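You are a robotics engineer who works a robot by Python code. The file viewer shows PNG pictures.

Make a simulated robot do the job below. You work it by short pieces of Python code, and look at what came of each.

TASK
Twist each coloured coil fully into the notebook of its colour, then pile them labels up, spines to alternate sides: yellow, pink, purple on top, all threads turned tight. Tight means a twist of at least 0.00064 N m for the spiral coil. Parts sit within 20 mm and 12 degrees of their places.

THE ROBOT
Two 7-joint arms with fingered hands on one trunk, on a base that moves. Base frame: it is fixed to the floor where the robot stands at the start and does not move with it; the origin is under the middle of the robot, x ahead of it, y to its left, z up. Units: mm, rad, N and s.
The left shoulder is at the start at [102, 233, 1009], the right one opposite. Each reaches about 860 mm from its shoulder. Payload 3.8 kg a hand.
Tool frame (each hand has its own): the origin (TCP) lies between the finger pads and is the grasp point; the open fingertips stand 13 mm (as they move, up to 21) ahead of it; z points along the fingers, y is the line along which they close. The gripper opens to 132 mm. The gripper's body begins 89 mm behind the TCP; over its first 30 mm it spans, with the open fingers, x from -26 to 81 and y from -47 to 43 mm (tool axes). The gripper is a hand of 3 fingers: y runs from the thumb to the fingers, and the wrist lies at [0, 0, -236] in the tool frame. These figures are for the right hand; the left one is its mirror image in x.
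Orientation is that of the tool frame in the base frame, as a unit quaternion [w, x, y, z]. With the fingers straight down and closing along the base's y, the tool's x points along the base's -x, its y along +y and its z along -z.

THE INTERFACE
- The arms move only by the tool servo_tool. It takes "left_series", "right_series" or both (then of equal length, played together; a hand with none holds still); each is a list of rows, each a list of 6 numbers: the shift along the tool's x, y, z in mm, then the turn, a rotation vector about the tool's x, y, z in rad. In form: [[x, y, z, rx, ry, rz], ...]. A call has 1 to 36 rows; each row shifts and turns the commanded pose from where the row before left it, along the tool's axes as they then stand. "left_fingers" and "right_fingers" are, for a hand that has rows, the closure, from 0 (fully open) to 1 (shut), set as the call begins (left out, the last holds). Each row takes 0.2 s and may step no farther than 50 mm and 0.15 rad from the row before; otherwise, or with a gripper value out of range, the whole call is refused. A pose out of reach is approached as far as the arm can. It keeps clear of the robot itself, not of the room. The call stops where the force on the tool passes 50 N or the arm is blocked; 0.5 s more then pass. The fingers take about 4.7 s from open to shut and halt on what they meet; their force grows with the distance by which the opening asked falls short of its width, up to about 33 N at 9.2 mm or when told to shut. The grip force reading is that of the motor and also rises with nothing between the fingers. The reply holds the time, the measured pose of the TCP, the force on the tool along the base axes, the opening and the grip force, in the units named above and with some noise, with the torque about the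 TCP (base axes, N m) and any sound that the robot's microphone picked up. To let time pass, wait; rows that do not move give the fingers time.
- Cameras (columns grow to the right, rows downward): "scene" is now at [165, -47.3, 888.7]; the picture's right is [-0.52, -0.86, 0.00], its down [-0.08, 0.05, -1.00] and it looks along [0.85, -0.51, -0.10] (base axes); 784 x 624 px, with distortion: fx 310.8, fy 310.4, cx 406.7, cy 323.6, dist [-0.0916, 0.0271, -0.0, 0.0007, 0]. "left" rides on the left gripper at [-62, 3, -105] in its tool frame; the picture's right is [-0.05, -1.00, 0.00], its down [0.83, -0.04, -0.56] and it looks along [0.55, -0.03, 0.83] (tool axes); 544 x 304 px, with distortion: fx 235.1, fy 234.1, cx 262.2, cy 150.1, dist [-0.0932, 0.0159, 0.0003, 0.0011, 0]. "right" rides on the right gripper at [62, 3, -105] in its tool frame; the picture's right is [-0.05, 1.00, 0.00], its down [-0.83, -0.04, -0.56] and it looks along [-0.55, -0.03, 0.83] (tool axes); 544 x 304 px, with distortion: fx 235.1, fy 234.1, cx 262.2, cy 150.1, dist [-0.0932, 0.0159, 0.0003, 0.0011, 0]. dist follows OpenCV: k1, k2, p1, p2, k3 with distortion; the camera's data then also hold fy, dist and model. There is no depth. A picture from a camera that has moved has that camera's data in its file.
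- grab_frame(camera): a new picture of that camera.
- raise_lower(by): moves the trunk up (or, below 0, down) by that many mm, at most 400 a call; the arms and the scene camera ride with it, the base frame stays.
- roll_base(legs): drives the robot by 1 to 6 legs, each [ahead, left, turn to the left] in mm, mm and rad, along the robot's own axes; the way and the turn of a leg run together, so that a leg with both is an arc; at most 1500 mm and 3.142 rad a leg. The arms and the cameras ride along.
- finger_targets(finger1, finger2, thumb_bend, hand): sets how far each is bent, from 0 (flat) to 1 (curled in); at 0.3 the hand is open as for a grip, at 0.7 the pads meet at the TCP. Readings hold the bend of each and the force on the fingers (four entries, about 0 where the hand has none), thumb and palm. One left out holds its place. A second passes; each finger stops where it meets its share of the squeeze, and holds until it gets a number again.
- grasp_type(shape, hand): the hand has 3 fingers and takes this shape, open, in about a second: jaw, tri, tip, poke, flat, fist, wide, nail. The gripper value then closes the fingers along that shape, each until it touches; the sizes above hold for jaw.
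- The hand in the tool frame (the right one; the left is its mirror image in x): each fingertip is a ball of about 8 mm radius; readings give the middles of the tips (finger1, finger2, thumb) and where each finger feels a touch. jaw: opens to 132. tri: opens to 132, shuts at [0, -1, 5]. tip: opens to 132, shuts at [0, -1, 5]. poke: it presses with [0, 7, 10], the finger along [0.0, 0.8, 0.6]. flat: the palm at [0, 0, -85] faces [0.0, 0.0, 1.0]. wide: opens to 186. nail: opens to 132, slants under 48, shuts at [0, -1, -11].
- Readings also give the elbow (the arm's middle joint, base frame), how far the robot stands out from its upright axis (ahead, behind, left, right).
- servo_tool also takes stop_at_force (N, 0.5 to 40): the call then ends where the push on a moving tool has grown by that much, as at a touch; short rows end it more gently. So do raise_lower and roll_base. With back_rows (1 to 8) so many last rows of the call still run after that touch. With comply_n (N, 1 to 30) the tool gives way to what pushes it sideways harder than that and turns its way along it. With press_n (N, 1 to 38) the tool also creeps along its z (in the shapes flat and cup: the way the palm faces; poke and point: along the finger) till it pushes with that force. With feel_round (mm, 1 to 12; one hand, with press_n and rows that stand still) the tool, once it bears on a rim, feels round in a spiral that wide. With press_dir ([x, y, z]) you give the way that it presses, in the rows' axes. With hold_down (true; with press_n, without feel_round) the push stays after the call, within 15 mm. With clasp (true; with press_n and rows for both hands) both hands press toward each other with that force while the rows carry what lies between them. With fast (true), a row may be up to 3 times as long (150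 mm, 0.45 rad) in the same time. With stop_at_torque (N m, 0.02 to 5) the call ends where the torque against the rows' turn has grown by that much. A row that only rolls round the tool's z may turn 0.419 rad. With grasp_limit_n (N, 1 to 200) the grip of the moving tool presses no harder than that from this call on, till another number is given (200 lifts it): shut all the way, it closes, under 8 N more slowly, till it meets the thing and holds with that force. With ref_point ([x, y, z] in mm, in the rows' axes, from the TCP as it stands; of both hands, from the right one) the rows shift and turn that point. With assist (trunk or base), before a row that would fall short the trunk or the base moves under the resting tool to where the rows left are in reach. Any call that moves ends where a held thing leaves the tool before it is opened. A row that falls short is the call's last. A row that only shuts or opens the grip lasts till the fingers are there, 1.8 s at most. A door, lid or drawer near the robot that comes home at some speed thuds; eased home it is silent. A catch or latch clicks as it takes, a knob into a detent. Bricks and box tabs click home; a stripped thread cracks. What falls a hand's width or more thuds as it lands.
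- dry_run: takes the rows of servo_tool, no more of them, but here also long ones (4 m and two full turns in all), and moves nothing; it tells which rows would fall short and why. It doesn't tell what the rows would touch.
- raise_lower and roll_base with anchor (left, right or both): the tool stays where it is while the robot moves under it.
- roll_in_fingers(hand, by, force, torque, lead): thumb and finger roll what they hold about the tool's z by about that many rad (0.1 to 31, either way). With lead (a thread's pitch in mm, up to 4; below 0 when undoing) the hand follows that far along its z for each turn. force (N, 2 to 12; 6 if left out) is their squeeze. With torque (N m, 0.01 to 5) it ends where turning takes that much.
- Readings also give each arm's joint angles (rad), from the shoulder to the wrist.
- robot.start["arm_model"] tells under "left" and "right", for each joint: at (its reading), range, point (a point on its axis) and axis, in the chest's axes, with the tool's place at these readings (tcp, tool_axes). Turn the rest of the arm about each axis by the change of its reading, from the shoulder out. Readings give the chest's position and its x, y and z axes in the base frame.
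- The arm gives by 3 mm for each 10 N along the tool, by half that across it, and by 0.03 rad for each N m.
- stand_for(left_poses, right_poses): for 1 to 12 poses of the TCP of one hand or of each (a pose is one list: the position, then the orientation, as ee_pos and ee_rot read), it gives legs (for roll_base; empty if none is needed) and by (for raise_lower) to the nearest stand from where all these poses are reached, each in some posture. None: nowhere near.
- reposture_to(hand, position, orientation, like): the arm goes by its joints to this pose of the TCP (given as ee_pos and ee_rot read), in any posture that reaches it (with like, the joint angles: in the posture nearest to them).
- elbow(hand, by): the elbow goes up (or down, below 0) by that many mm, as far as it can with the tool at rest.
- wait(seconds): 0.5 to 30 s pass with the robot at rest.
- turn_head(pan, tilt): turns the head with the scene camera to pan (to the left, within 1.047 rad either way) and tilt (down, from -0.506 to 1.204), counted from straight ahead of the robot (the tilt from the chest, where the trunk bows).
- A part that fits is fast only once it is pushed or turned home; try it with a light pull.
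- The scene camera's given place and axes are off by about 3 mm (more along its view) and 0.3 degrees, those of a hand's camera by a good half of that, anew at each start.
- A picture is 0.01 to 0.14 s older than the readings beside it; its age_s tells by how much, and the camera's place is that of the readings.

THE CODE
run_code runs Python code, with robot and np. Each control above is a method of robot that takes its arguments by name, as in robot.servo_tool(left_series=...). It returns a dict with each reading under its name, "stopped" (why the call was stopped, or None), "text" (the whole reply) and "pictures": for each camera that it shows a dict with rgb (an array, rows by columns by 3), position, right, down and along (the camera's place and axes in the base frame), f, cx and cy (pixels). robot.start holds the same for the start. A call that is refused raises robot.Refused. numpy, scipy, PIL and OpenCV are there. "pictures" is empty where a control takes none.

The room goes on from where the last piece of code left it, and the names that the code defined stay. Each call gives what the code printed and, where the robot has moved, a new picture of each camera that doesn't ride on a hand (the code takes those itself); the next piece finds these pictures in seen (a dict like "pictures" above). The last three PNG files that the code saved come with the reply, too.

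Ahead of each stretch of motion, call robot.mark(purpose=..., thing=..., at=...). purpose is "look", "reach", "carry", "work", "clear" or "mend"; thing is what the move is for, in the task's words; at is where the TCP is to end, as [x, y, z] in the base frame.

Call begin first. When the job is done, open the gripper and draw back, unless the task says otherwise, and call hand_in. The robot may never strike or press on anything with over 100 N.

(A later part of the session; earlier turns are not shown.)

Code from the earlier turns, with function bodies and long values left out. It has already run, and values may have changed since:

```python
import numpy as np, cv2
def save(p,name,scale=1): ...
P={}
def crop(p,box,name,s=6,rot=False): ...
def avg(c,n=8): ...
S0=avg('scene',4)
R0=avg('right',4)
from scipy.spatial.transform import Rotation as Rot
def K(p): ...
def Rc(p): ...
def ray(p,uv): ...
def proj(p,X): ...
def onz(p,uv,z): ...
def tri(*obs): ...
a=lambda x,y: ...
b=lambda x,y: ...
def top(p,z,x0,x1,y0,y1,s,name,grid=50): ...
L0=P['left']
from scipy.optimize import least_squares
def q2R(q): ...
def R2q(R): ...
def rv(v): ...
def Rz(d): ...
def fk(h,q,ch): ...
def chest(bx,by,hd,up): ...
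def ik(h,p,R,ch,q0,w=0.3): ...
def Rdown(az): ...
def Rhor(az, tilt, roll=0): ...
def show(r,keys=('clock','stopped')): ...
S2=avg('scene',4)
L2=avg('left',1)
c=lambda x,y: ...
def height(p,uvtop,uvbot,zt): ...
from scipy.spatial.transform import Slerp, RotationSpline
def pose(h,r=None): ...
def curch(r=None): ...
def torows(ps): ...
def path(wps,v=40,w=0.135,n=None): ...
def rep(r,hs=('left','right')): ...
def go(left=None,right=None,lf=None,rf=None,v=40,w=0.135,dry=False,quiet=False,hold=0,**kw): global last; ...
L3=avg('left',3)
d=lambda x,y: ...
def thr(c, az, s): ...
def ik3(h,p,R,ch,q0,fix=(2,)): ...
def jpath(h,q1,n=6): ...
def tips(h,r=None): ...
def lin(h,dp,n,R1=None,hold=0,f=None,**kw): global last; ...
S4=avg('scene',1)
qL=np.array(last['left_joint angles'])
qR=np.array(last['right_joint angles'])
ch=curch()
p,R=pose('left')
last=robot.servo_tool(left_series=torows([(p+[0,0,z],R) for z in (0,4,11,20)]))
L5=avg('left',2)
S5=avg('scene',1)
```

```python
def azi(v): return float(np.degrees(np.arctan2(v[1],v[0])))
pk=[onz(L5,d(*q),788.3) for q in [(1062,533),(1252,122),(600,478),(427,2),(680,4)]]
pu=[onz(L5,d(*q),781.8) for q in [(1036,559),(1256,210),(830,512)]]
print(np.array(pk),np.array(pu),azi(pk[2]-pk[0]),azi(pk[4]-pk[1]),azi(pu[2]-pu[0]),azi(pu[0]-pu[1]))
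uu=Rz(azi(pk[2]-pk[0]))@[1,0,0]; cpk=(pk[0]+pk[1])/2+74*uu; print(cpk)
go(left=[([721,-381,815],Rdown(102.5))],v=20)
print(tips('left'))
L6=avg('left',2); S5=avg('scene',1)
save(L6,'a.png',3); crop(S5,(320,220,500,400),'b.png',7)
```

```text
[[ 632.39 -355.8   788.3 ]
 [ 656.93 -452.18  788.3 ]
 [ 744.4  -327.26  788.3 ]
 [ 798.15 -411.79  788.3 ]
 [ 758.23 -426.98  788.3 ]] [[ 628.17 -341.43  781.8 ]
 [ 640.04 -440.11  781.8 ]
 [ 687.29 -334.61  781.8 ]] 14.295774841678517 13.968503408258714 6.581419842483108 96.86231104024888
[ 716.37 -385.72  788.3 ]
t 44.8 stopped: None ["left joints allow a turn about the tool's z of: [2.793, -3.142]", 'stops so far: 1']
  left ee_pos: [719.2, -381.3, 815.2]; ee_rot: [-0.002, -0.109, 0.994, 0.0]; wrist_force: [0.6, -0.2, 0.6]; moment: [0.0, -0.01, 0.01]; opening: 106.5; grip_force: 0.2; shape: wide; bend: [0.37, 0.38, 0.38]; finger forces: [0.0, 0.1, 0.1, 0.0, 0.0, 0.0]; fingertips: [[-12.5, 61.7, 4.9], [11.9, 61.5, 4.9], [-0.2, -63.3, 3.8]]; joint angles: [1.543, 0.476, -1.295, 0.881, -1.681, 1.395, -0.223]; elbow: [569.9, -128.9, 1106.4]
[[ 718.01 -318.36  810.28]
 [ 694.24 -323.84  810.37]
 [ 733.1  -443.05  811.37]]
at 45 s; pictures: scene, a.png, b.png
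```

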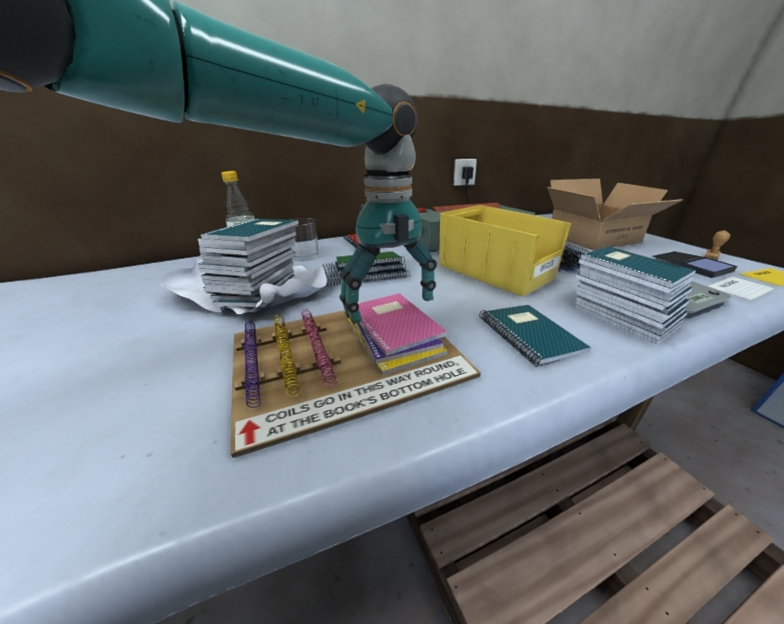

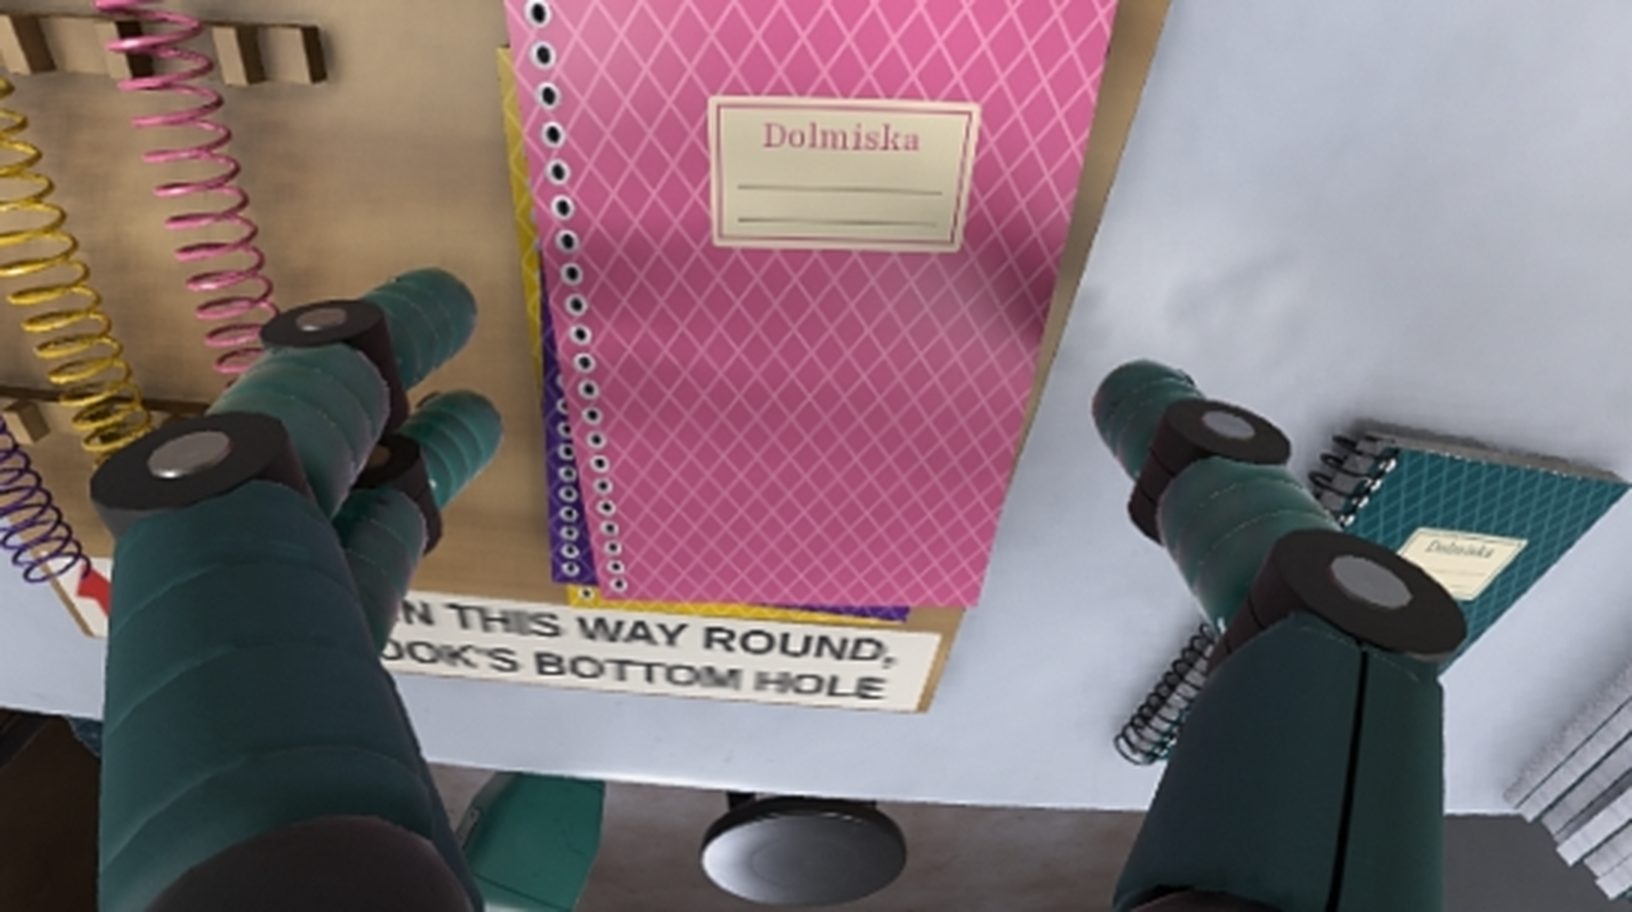

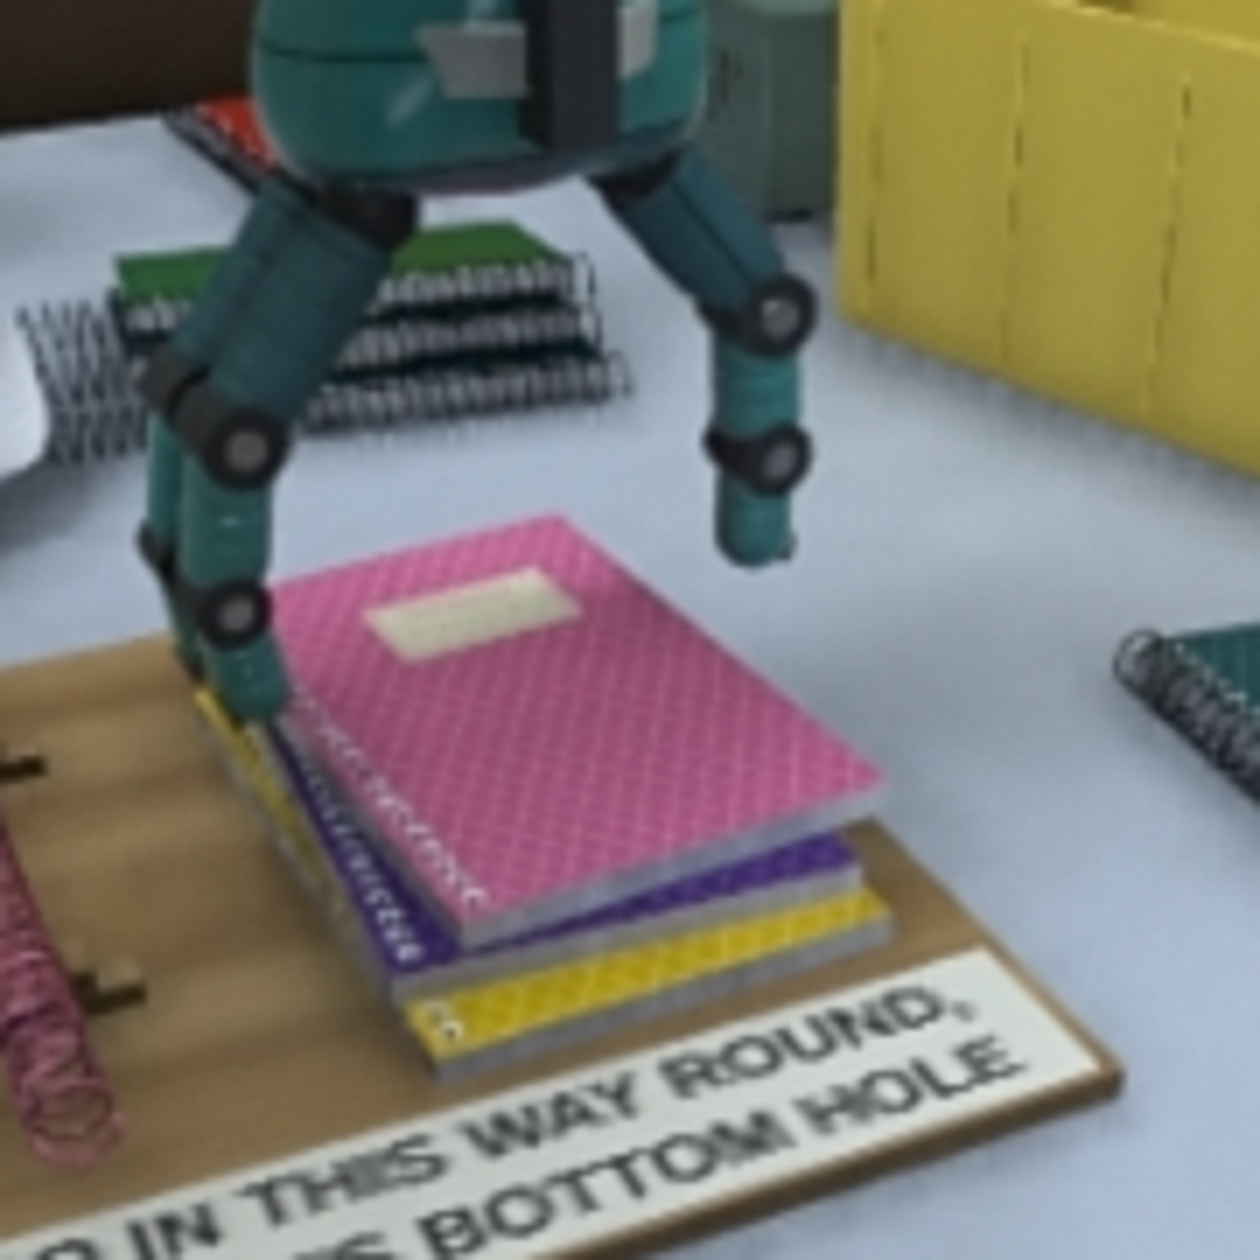

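```python
robot.mark(purpose='reach',thing='pink notebook',at=[719,-381,792])
go(left=[([719,-381,792.2],Rdown(100.5))],v=12); print(tips('left'))
zc=tips('left')[:,2].mean()
if not last['stopped'] and max(last['left_finger forces'])<0.5 and abs(zc-787.5)<2.5:
    lin('left',[0,0,787.6-zc],1,hold=4,f=1.0,grasp_limit_n=8); print(tips('left'))
L7=avg('left',1); S5=avg('scene',1)
save(L7,'a.png',3); crop(S5,(320,240,500,400),'b.png',7)
```

```text
t 45.9 stopped: None ["left joints allow a turn about the tool's z of: [2.618, -3.316]", 'stops so far: 1']
  left ee_pos: [720.7, -381.7, 793.8]; ee_rot: [0.002, -0.092, 0.996, -0.001]; wrist_force: [-0.5, 0.2, 0.6]; moment: [-0.04, 0.0, 0.01]; opening: 106.5; grip_force: 0.1; shape: wide; bend: [0.37, 0.38, 0.38]; finger forces: [0.1, 0.0, 0.0, 0.0, 0.1, 0.1]; fingertips: [[-12.5, 61.7, 4.9], [11.9, 61.5, 4.9], [-0.2, -63.3, 3.8]]; joint angles: [1.518, 0.45, -1.309, 0.843, -1.696, 1.353, -0.271]; elbow: [565.1, -134.1, 1098.4]
[[ 721.71 -318.76  788.8 ]
 [ 697.76 -323.43  788.71]
 [ 732.51 -443.9   790.15]]
t 47.4 stopped: None ["left joints allow a turn about the tool's z of: [2.618, -3.316]", 'stops so far: 1']
  left ee_pos: [719.6, -380.6, 790.4]; ee_rot: [0.002, -0.092, 0.996, -0.001]; wrist_force: [-0.7, -0.3, -0.3]; mean force: [0.12, 0.51, 0.73]; moment: [0.01, -0.02, -0.02]; opening: 92.9; grip_force: 7.6; shape: wide; bend: [0.42, 0.42, 0.42]; finger forces: [4.1, 3.5, 0.1, 0.1, 7.2, 0.1]; fingertips: [[-12.0, 55.5, 5.4], [12.1, 54.5, 4.7], [-0.8, -57.3, 4.0]]; touch: [[-11.9, 48.8, 5.1], [11.8, 48.4, 6.1], [0.6, -50.1, 3.5]]; joint angles: [1.515, 0.449, -1.311, 0.843, -1.696, 1.351, -0.269]; elbow: [564.9, -135.6, 1093.4]
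[[ 721.25 -323.85  784.91]
 [ 697.74 -329.25  785.53]
 [ 730.9  -436.79  786.54]]
at 47 s; pictures: scene, a.png, b.png
```

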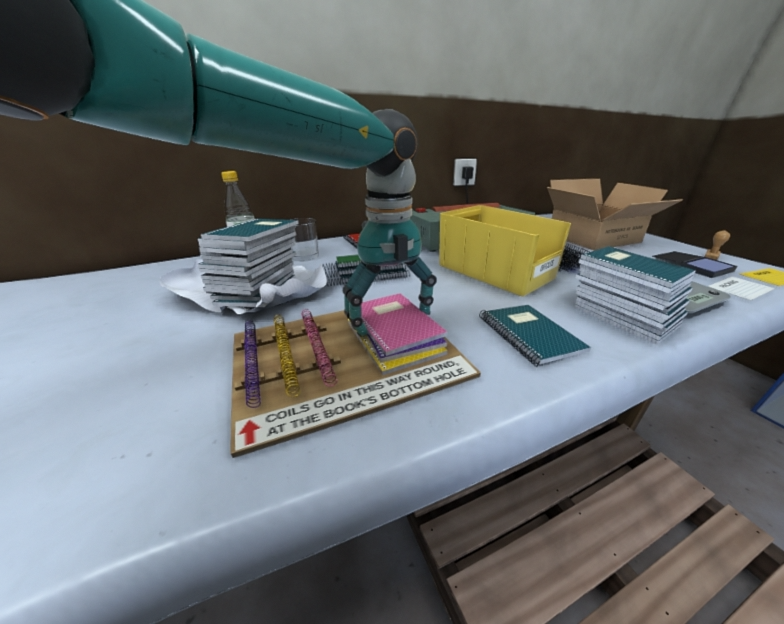

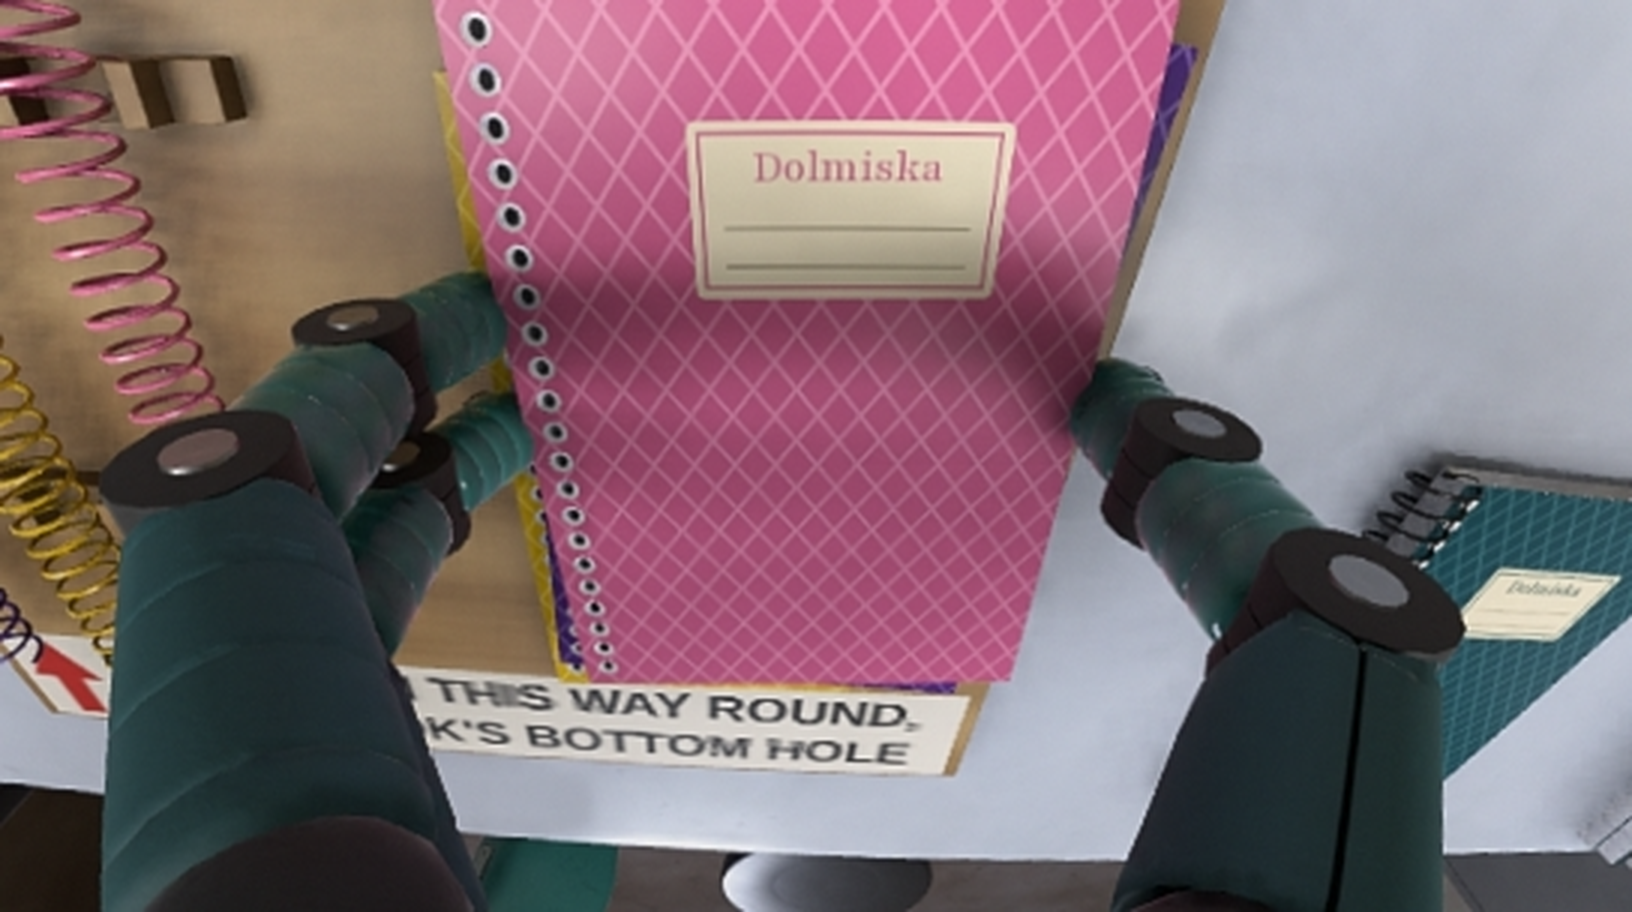

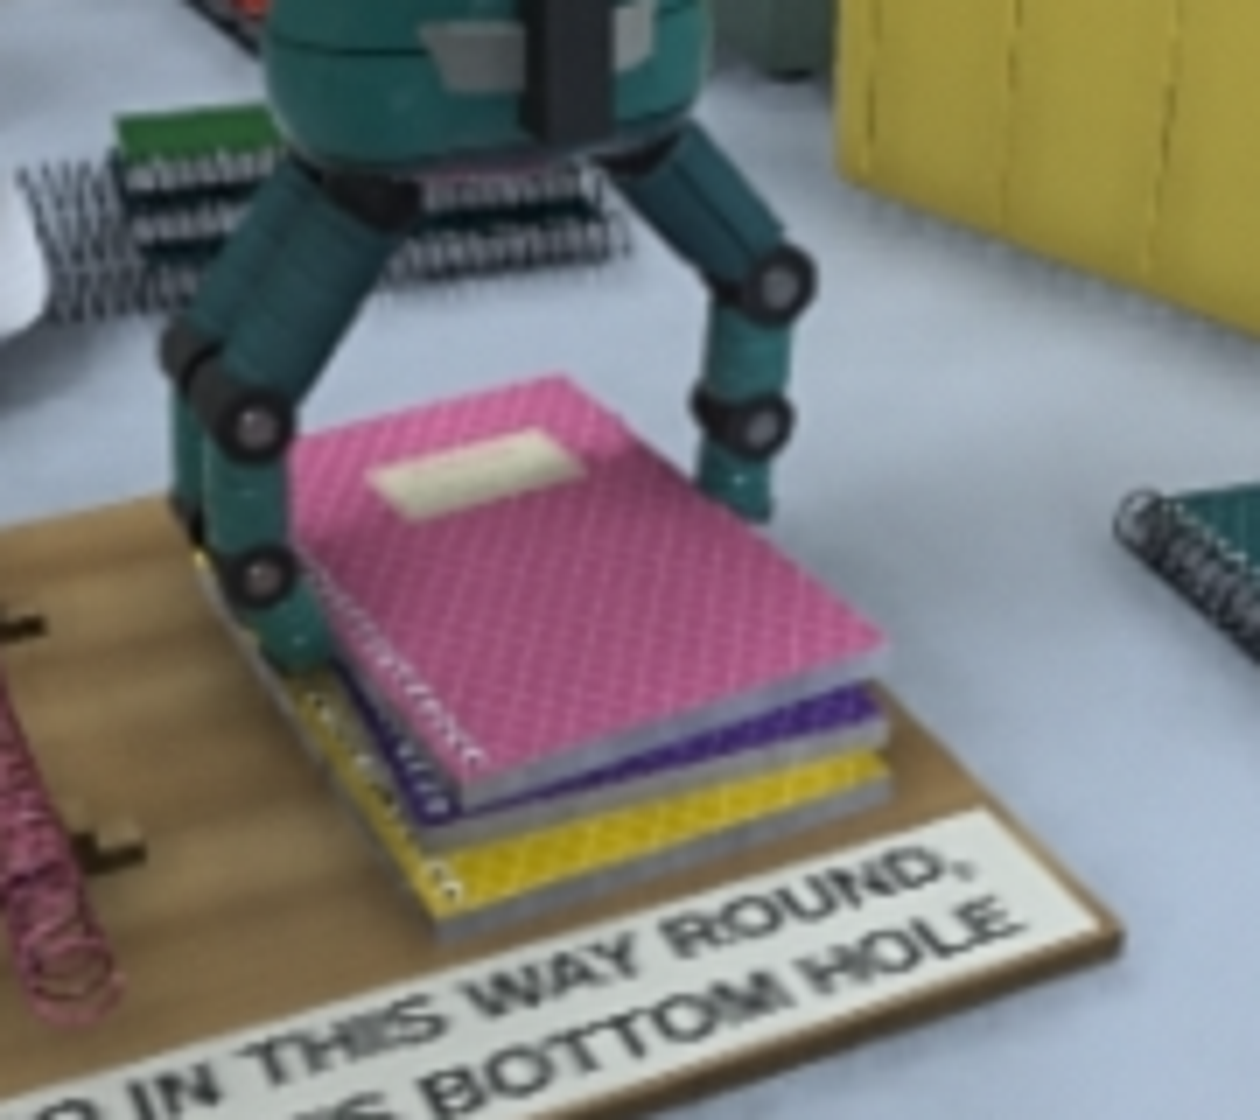

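```python
for nm,pc in [('L6',L6),('L7',L7)]: print(nm,pc['position'])
def campose(h,pc=None):
    pc=pc or robot.grab_frame(camera=h)['pictures'][h]
    R=Rc(pc)@CAMR[h].T; return pc['position']-R@CAMP[h],R
CAMR={};CAMP={}
for h in ('left','right'):
    p,R=pose(h,robot.start); CAMR[h]=R.T@Rc(P[h]); CAMP[h]=R.T@(P[h]['position']-p); print(h,CAMP[h])
print(campose('left',L6)[0],campose('left',L7)[0],campose('left')[0],campose('left')[0])
def longrows(h,wps): return torows([pose(h)]+[(np.array(p,float),R) for p,R in wps])
corner=np.array([413,-180,765.5]); az=68; uT=Rz(az)@[1,0,0]
W=[([450,-480,880],Rhor(70,30,-60)),([560,-300,830],Rhor(30,30,0)),([610,-279,783],Rhor(10,18)),([590,-283,830],Rhor(15,25)),([450,-330,830],Rhor(50,25)),(corner-uT*190,Rhor(az,18))]
W+=[(corner-uT*190,rv(uT*t)@Rhor(az,18)) for t in (-0.9,-1.8,-2.6)]
print(robot.dry_run(right_series=longrows('right',W))['text'])
W=[(corner-uT*190+[0,-100,50],Rhor(az,18,-90))]+[(corner-uT*190,rv(uT*t)@Rhor(az,18)) for t in (-1.8,-.9,0,0.9,1.8,2.6)]
print(robot.dry_run(right_series=longrows('right',W))['text'])
```

```text
L6 [ 781.  -365.   920.7]
L7 [ 779.8 -367.2  896.8]
left [ -63.1    2.5 -104. ]
right [  61.5     3.49 -104.21]
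[ 719.41 -381.48  817.08] [ 718.49 -381.56  792.7 ] [ 718.49 -381.56  792.7 ] [ 718.49 -381.56  792.7 ]
right hand would fall short: row 1, 2, 3, 4, 5, 6, 7, 8, 9 (row 1: joint 1, 5 at its end (1 is at the shoulder); short by 72.0 mm and 0.297 rad; another posture of the arm reaches the last pose; with assist the robot looks for a place from which the rows are in reach)
right fingertips at the last pose, as now bent (base frame): [[282.0, -323.0, 795.0], [290.0, -335.0, 815.0], [403.0, -378.0, 728.0]]
right hand would fall short: row 1, 2, 3, 4, 5, 6, 7 (row 1: joint 1, 5 at its end (1 is at the shoulder); short by 106.0 mm and 0.454 rad; another posture of the arm reaches the last pose; with assist the robot looks for a place from which the rows are in reach)
right fingertips at the last pose, as now bent (base frame): [[291.0, -327.0, 719.0], [277.0, -330.0, 738.0], [402.0, -377.0, 805.0]]
at 47 s; pictures: scene
```

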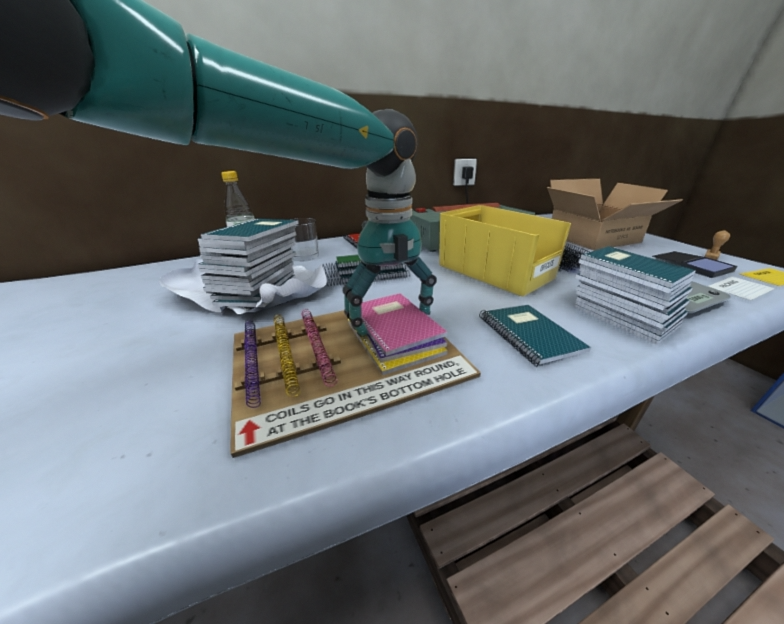

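```python
CAMP={'left':np.array([-62,3,-105.]),'right':np.array([62,3,-105.])}
for nm,pc in [('L0',P['left']),('L2',L2),('L3',L3),('L5',L5),('L6',L6),('L7',L7)]: print(nm,campose('left',pc)[0])
def PL(p,R): return [float(x) for x in p]+R2q(R)
for az in (60,68):
    uT=Rz(az)@[1,0,0]
    ps=[PL(corner-uT*195,rv(uT*t)@Rhor(az,18)) for t in (-2.6,-1.6,-.8,0,.8,1.6,2.6)]+[PL(corner-uT*30,Rhor(az,0,r_)) for r_ in (-90,0,90)]
    print(az,robot.stand_for(right_poses=ps)['text'])
    for s in (195,30):
        p=corner-uT*s; q,e,m=ik('right',p,Rhor(az,0),curch(),np.array([0.5,0.6,-0.6,1.9,2.0,-0.8,-0.3])); print('  R',s,p,q,round(e,1),round(m,2),fk('right',q,curch())[2][3])
    cb=corner+74*uT+Rz(az-90)@[52,0,0]
    for n,p,R in [('place',cb+[0,0,9],Rdown(az+90)),('hold',cb+Rz(az-90)@[25,0,20],Rdown(az))]:
        q,e,m=ik('left',p,R,curch(),last['left_joint angles']); print('  L',n,p,q,round(e,1),round(m,2),fk('left',q,curch())[2][3])
```

```text
L0 [368.6  -56.11 993.01]
L2 [ 479.1  -356.01  994.73]
L3 [ 719.69 -366.8   838.6 ]
L5 [ 717.69 -377.2   818.07]
L6 [ 720.59 -381.72  816.07]
L7 [ 719.67 -381.85  791.7 ]
60 legs: []
by: 0.0
  R 195 [ 315.5  -348.87  765.5 ] [ 0.06  0.79 -0.78  1.82  2.52 -0.75 -0.67] 0.0 0.34 [ -44.17 -646.86  914.95]
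  R 30 [ 398.   -205.98  765.5 ] [ 0.14  0.33 -0.81  1.7   1.97 -0.62 -0.3 ] 0.0 0.73 [  18.91 -532.75  845.38]
  L place [ 495.03 -141.91  774.5 ] [ 1.26  1.25 -1.55  2.33 -2.05  1.2   1.35] 0.0 0.18 [ 551.63  125.75 1131.53]
  L hold [ 516.68 -154.41  785.5 ] [ 1.24  1.23 -1.44  2.27 -1.97  1.25 -0.3 ] 0.0 0.24 [ 552.31  123.31 1127.04]
68 legs: []
by: -100.0
  R 195 [ 339.95 -360.8   765.5 ] [ 0.21  0.76 -0.77  1.7   2.46 -0.91 -0.54] 0.0 0.41 [   0.32 -656.89  908.3 ]
  R 30 [ 401.76 -207.82  765.5 ] [ 0.23  0.33 -0.79  1.63  1.97 -0.77 -0.25] 0.0 0.73 [  49.07 -541.97  845.24]
  L place [ 488.93 -130.87  774.5 ] [ 1.33  1.28 -1.66  2.36 -2.07  1.14  1.53] 0.0 0.15 [ 552.33  127.42 1147.5 ]
  L hold [ 512.11 -140.23  785.5 ] [ 1.49  1.27 -1.77  2.3  -1.98  1.07 -0.09] 0.0 0.21 [ 560.95  112.03 1174.92]
at 47 s; pictures: scene
```

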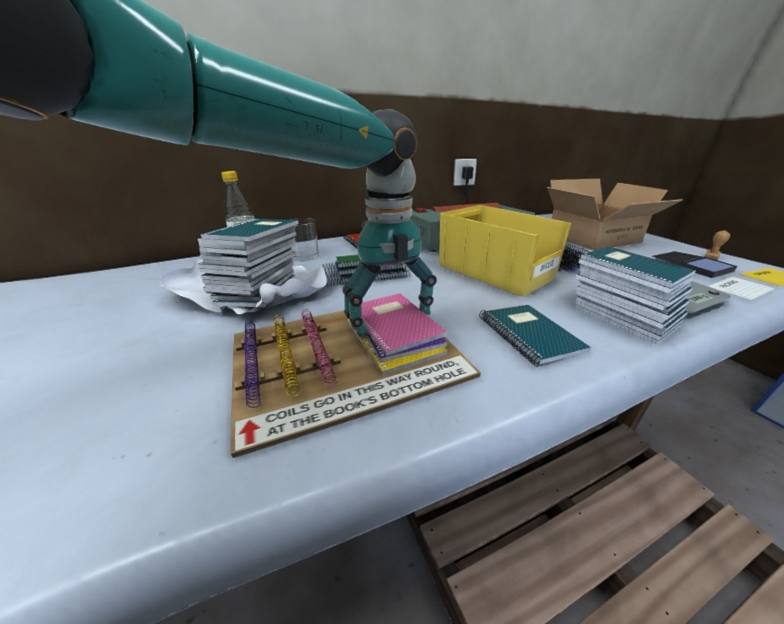

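```python
obs=[(R0,(200,127)),(R0,(300,110)),(R0,(500,77)),(S0,(250,514)),(S0,(400,455)),(S0,(100,577)),(S2,(200,577)),(S2,(450,527)),(S2,(700,462)),(L0,(100,22)),(L0,(200,8)),(L6,(d(700,788))),(L6,d(1000,808)),(L7,d(700,848)),(L7,d(1000,862))]
def res(x):
    th=np.radians(x[0]); n=np.array([np.cos(th),np.sin(th),0]); e=np.cross([0,0,1],n); c0=n*(x[1]+x[2])+[0,0,762.3-x[2]]
    out=[]
    for p,uv in obs:
        o,dd=ray(p,uv); m=np.cross(e,dd); m/=np.linalg.norm(m); out.append(abs((o-c0)@m)-x[2])
    return out
s=least_squares(res,[8.5,397,30]); print(s.x,s.fun)
nT=Rz(s.x[0])@[1,0,0]; n0=s.x[1]
nn=lambda p:float(np.array(p)[:2]@nT[:2]-n0)
print(nn([536,-176]),nn(corner),nn([495,-142]))
```

```text
[  7.87 415.5   37.87] [ 6.72  5.7   8.03 -2.51 -3.42 -0.4  -0.04 -2.38 -5.28 -4.03 -2.54 -0.99 -0.72 -0.96  0.05]
91.36016221977388 -31.029460961884013 55.40052658806081
at 47 s; pictures: none, as the robot has not moved
```

```python
def fixcam(p,x):
    q=dict(p); R=Rc(p); q['position']=p['position']+R@x[:3]; R=R@rv(x[3:6]); q['right'],q['down'],q['along']=R.T; return q
PTS={'bNL':[('scene',S0,a(398,436)),('right',R0,b(155,820)),('scene',S2,c(68,915)),('left',L3,d(1060,783))],
'bNR':[('scene',S0,a(1103,275)),('right',R0,b(1268,632)),('scene',S2,c(1570,643)),('left',L3,d(1479,35)),('left',L5,d(1491,177)),('left',L6,d(928,713)),('left',L7,d(956,776))],
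'bFL':[('scene',S0,a(97,283)),('right',R0,b(186,272)),('scene',S2,c(85,234))],
'pNL':[('right',R0,b(835,461)),('scene',S2,c(968,437)),('left',L3,d(1079,438))],
'pNR':[('scene',S0,a(935,200)),('right',R0,b(1162,397)),('scene',S2,c(1350,358)),('left',L3,d(1205,16))],
'pFL':[('scene',S0,a(530,190)),('right',R0,b(718,180)),('scene',S2,c(738,136)),('left',L3,d(514,416))],
'pFR':[('right',R0,b(1003,133)),('scene',S2,c(1054,90))],
'yNL':[('scene',S0,a(785,280)),('right',R0,b(812,555)),('scene',S2,c(950,556)),('left',L3,d(1121,453)),('left',L5,d(1083,548)),('left',L6,d(571,607))],
'yNR':[('right',R0,b(1147,496)),('scene',S2,c(1358,480)),('left',L3,d(1260,87)),('left',L5,d(1275,204))],
'vNL':[('scene',S2,c(920,486)),('left',L3,d(1075,467)),('left',L5,d(1036,559)),('left',L6,d(552,583))]}
names=list(PTS); cams=['scene','left','right']
def res(x):
    cx={k:x[6*i:6*i+6] for i,k in enumerate(cams)}; X=x[18:].reshape(-1,3); out=[]
    for i,n in enumerate(names):
        for k,p,uv in PTS[n]: out+=list((proj(fixcam(p,cx[k]),X[i])[0]-uv)/0.6)
    out+=list(cx['scene']/[3,3,6,.005,.005,.005])+list(cx['left']/[1.2,1.2,2,.003,.003,.003])+list(cx['right']/[1.2,1.2,2,.003,.003,.003])
    return out
x0=np.r_[np.zeros(18),np.ravel([tri(*[(p,uv) for k,p,uv in PTS[n]])[0] for n in names])]
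s=least_squares(res,x0); CX={k:s.x[6*i:6*i+6] for i,k in enumerate(cams)}
for k in cams: print(k,CX[k][:3],np.degrees(CX[k][3:]))
print(dict(zip(names,s.x[18:].reshape(-1,3))),np.sqrt(np.mean(s.fun**2)))
def edge(p,u,v):
    g=p['rgb'][:,int(u)-1:int(u)+2].astype(float).mean((1,2)); lo=max(1,int(v)-8); dg=np.abs(np.gradient(g))[lo:int(v)+9]; i=dg.argmax(); w=dg[max(0,i-1):i+2]; return (int(u),lo+np.average(np.arange(max(0,i-1),max(0,i-1)+len(w)),weights=w))
kk=['right']*3+['scene']*6+['left']*6
obs2=[(fixcam(p,CX[k]),edge(p,*uv)) for (p,uv),k in zip(obs,kk)]
def res(x):
    th=np.radians(x[0]); n=np.array([np.cos(th),np.sin(th),0]); e=np.cross([0,0,1],n); c0=n*(x[1]+x[2])+[0,0,762.3-x[2]]
    out=[]
    for p,uv in obs2:
        o,dd=ray(p,uv); m=np.cross(e,dd); m/=np.linalg.norm(m); out.append(abs((o-c0)@m)-x[2])
    return out
s=least_squares(res,[8.5,397,30],loss='soft_l1'); print(s.x,s.fun)
nT=Rz(s.x[0])@[1,0,0]; n0=s.x[1]
print(nn([536,-176]),nn(corner),nn([495,-142]))
```

```text
scene [ 3.24  3.19 -2.95] [-0.11  0.11  0.18]
left [-1.38  0.98  3.23] [ 0.05 -0.1   0.05]
right [ 0.53  0.06 -1.24] [-0.03  0.09 -0.08]
{'bNL': array([ 537.15, -173.12,  766.45]), 'bNR': array([ 585.83, -467.95,  767.95]), 'bFL': array([ 770.61, -134.66,  768.28]), 'pNL': array([ 637.59, -350.99,  788.08]), 'pNR': array([ 660.51, -445.92,  788.9 ]), 'pFL': array([ 779.79, -316.92,  788.31]), 'pFR': array([ 803.48, -413.4 ,  788.04]), 'yNL': array([ 614.42, -343.52,  774.65]), 'yNR': array([ 633.74, -439.99,  774.6 ]), 'vNL': array([ 629.68, -338.92,  781.16])} 0.4495503881214597
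[  7.92 414.09  41.23] [ 0.45  2.49  5.81 -2.42 -2.81 -0.75  4.03  1.84  0.05 -0.21 -2.12 -1.16 -1.61 -0.68 -0.92]
92.5492550279327 -29.828992156078755 56.624205047978364
at 47 s; pictures: none, as the robot has not moved
```

```python
CMD={}
def sync(h):
    p,R=pose(h); p2,R2_=campose(h); CMD[h]=((p+p2)/2,Rot.from_matrix([R,R2_]).mean().as_matrix())
sync('left'); sync('right')
def rep(r,hs=('left','right')):
    print('t',r['clock'],[l for l in r['text'].split('\n') if not l.startswith(('left_','right_','clock','trunk','robot x','stands','chest','head','stops so'))])
    for h in hs:
        print(' ',h,'; '.join(l[len(h)+1:] for l in r['text'].split('\n') if l.startswith(h+'_') and not l.startswith((h+'_shape',h+'_ee_rot'))))
        p,R=pose(h,r); print('   meas-cmd',p-CMD[h][0],np.degrees(Rot.from_matrix(R@CMD[h][1].T).as_rotvec()))
def play(paths,lf=None,rf=None,hold=0,quiet=False,**kw):
    global last
    rows={h:torows(x)+[[0]*6]*hold for h,x in paths.items()}; n=len(next(iter(rows.values()))); ok=True
    for i in range(0,n,36):
        a_={h+'_series':x[i:i+36] for h,x in rows.items()}
        if i==0 and lf is not None: a_['left_fingers']=lf
        if i==0 and rf is not None: a_['right_fingers']=rf
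        last=robot.servo_tool(**a_,**kw)
        if last['stopped'] or 'out of reach' in last['text']: ok=False; break
    for h,x in paths.items():
        if ok and not any(k in kw for k in ('press_n','comply_n')): CMD[h]=(np.array(x[-1][0],float),x[-1][1])
        else: sync(h)
    if not quiet or not ok: rep(last,list(paths))
    return ok
def go(left=None,right=None,v=40,w=0.135,dry=False,**kw):
    W={h:[CMD[h]]+list(x) for h,x in (('left',left),('right',right)) if x is not None}
    n=max(len(path(x,v,w))-1 for x in W.values()); ps={h:path(x,v,w,n) for h,x in W.items()}
    if dry:
        t=robot.dry_run(**{h+'_series':torows(x)[:36] for h,x in ps.items()})['text']; print(n,t); return 'every row is in reach' in t
    return play(ps,**kw)
def lin(h,dp,n,R1=None,f=None,**kw):
    p,R=CMD[h]; R1=R if R1 is None else R1; sl=Slerp([0,1],Rot.from_matrix([R,R1]))
    if f is not None: kw[h[0]+'f']=f
    return play({h:[(p+np.array(dp,float)*t,sl(t).as_matrix()) for t in np.linspace(0,1,n+1)]},**kw)
def pic(cn,n=1): return fixcam(avg(cn,n),CX[cn])
robot.mark(purpose='carry',thing='pink notebook',at=[500,-115,774])
p,R=CMD['left']
play({'left':[(p+[0,0,z],R) for z in (0,4,11,20)]})
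L8=avg('left',1); S5=avg('scene',1)
save(L8,'a.png',3); crop(S5,(320,240,500,400),'b.png',7)
go(left=[([680,-335,835],Rdown(106)),([540,-170,820],Rdown(142)),([500,-115,785],Rdown(150))],dry=True)
```

```text
t 48.4 ["left joints allow a turn about the tool's z of: [2.618, -3.316]"]
  left ee_pos: [719.6, -381.6, 811.6]; wrist_force: [-0.4, 0.3, -1.3]; moment: [-0.01, -0.03, -0.02]; opening: 91.7; grip_force: 7.5; bend: [0.42, 0.42, 0.42]; finger forces: [4.2, 3.3, 0.1, 0.1, 7.6, 0.0]; fingertips: [[-12.0, 55.5, 5.4], [12.1, 54.5, 4.7], [-0.8, -57.3, 4.0]]; touch: [[-12.5, 49.5, 5.1], [10.8, 47.3, 4.8], [-0.3, -49.9, 2.4]]; joint angles: [1.539, 0.478, -1.302, 0.89, -1.686, 1.381, -0.248]; elbow: [570.8, -128.5, 1108.0]
   meas-cmd [-0.03 -0.38  0.55] [ 0.02 -0.05  0.07]
10 every row is in reach
left fingertips at the last pose, as now bent (base frame): [[460.0, -77.0, 781.0], [448.0, -98.0, 781.0], [550.0, -143.0, 782.0]]
at 48 s; pictures: scene, a.png, b.png
```

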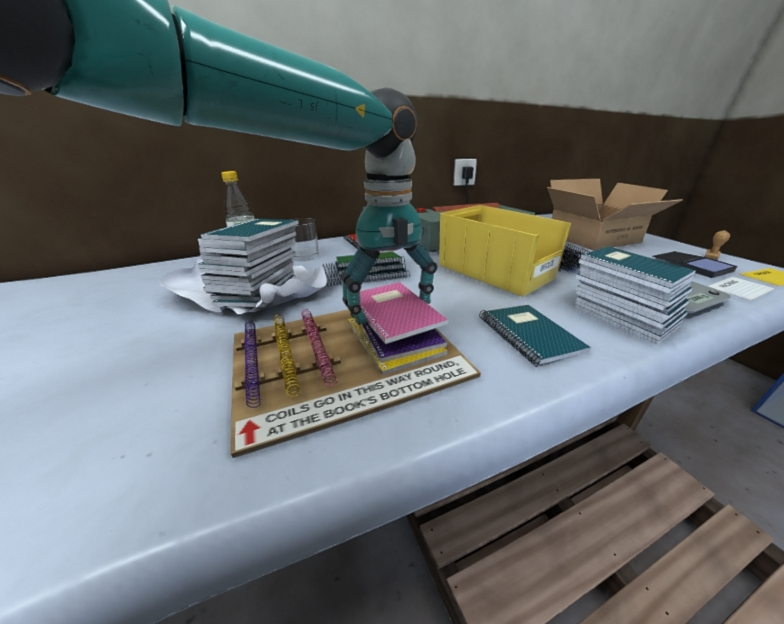

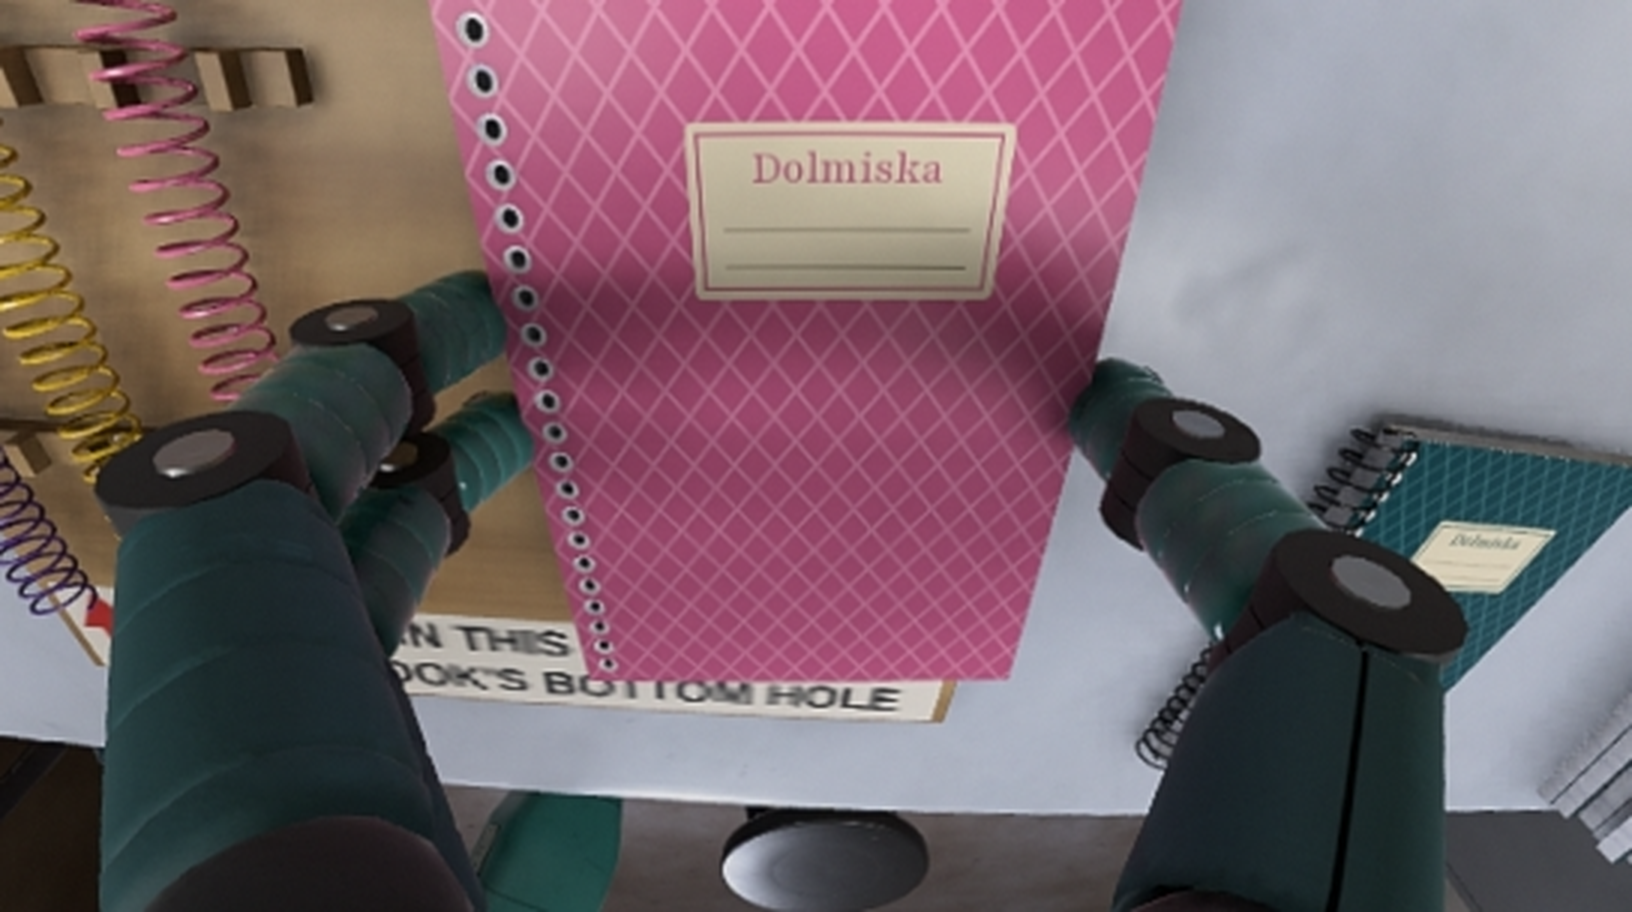

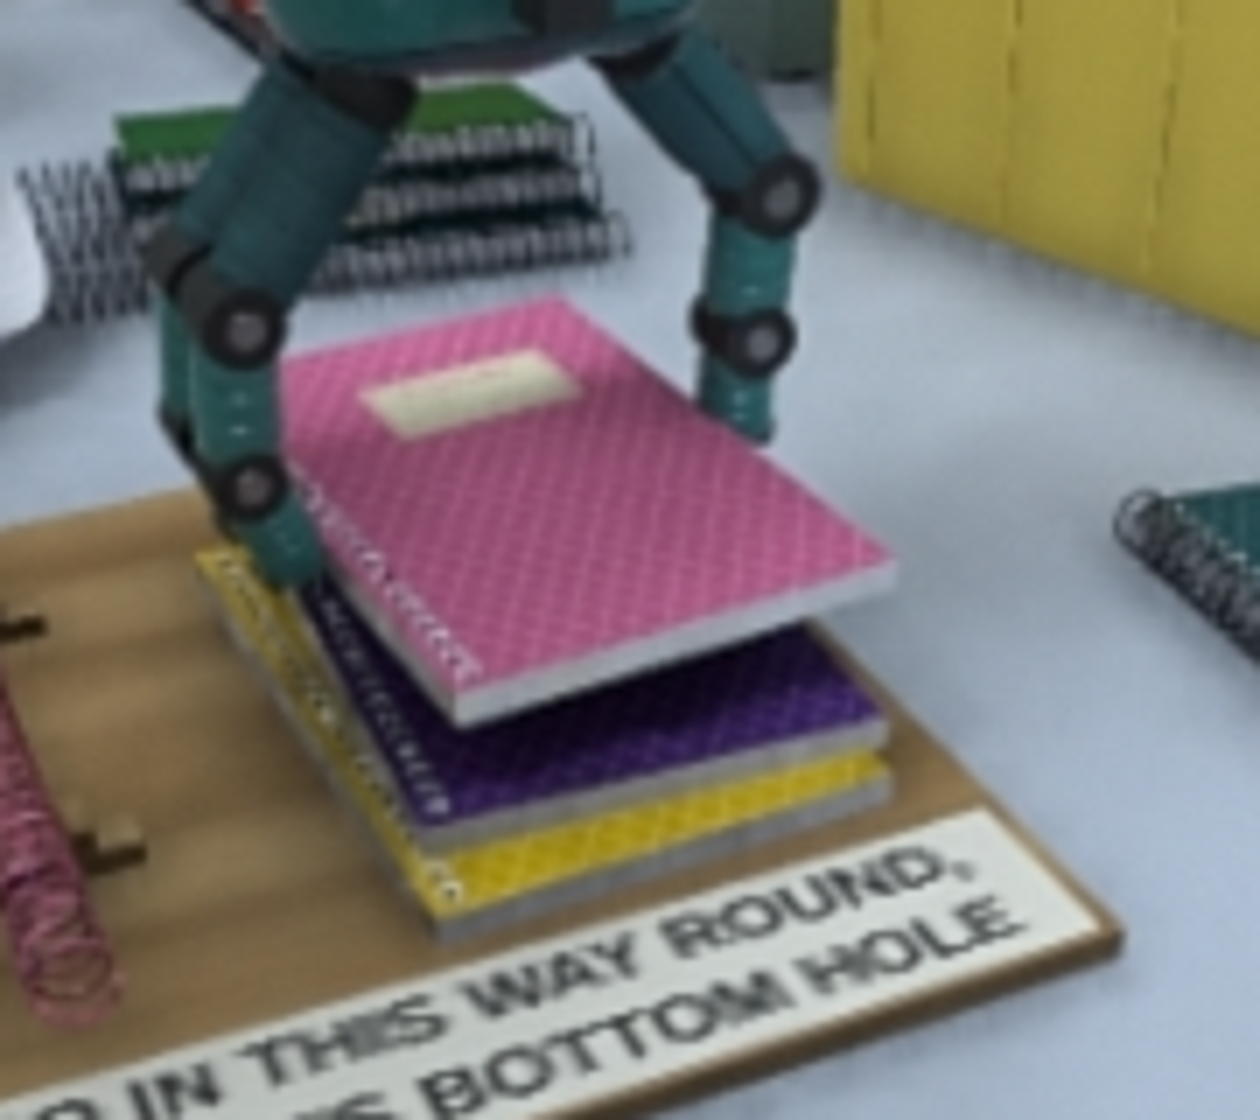

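```python
Lc=fixcam(L7,CX['left']); NLp,NRp,SPp=[onz(Lc,d(*q),788.2) for q in [(589,682),(1011,682),(432,0)]]
azb=azi(SPp-NLp); cb=(NLp+NRp)/2+74*Rz(azb)@[1,0,0]; p7,R7=campose('left',L7)
inh=R7.T@(cb-p7); daz=azi(R7[:,1])-azb; print(NLp,NRp,azb,inh,daz)
AZ=60; CB=np.array([498,-119,0.]); Rp=Rdown(AZ+daz); pt=CB-Rp@inh; pt[2]=780; Rp=Rp@rv([np.radians(.7),0,0]); print(pt)
ok=go(left=[([680,-335,835],Rdown(107)),([545,-175,820],Rdown(143)),(pt,Rp)],v=32)
robot.turn_head(pan=0.7,tilt=0.85)
if ok and last['left_finger forces'][4]>4:
    lin('left',[0,0,-10],10,stop_at_force=2); print(tips('left'),[nn(t) for t in tips('left')])
L8=pic('left',1); S5=pic('scene',1)
save(L8,'a.png',3); save(S5,'b.png',2)
```

```text
[ 633.53 -352.55  788.2 ] [ 656.63 -449.83  788.2 ] 13.571183218631841 [ 2.98 -1.44  3.5 ] 87.06544214429829
[ 498.41 -115.71  780.  ]
t 51.5 ["left joints allow a turn about the tool's z of: [4.363, -1.92]"]
  left ee_pos: [499.2, -114.6, 780.3]; wrist_force: [-0.1, -0.9, -0.7]; moment: [0.02, 0.01, 0.03]; opening: 91.7; grip_force: 8.0; bend: [0.42, 0.42, 0.42]; finger forces: [4.3, 3.5, 0.0, 0.0, 7.4, 0.1]; fingertips: [[-12.0, 55.5, 5.4], [12.1, 54.5, 4.7], [-0.8, -57.3, 4.0]]; touch: [[-12.0, 48.7, 4.7], [10.6, 46.8, 5.1], [0.2, -50.1, 2.9]]; joint angles: [1.035, 1.332, -1.311, 2.37, -2.063, 1.271, 1.19]; elbow: [523.5, 167.2, 1117.4]
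   meas-cmd [0.79 1.11 0.3 ] [ 0.25 -0.13  0.17]
t 55.0 ["left joints allow a turn about the tool's z of: [4.363, -1.92]", "stopped in row 9 (left hand): the force on the tool changed by as much as was asked; the commanded pose now lies on the row's line, as far along as the tool got"]
  left ee_pos: [500.1, -116.0, 773.7]; wrist_force: [0.5, 0.8, -0.1]; moment: [0.05, 0.01, 0.01]; opening: 91.8; grip_force: 7.8; bend: [0.42, 0.42, 0.42]; finger forces: [4.8, 3.4, 0.1, 0.0, 7.4, 0.0]; fingertips: [[-12.0, 55.5, 5.4], [12.1, 54.5, 4.7], [-0.8, -57.3, 4.0]]; touch: [[-11.3, 50.0, 6.1], [10.5, 47.7, 3.6], [0.2, -50.2, 3.1]]; joint angles: [1.025, 1.319, -1.316, 2.353, -2.075, 1.267, 1.185]; elbow: [523.8, 161.7, 1113.3]
   meas-cmd [-0.12 -0.01 -0.01] [ 0.   -0.03 -0.05]
[[ 460.09  -75.77  767.85]
 [ 447.83  -96.54  768.45]
 [ 548.67 -146.48  770.22]] [31.1740110490814, 16.162827257503807, 109.16367210613407]
at 55 s; pictures: scene, a.png, b.png
```

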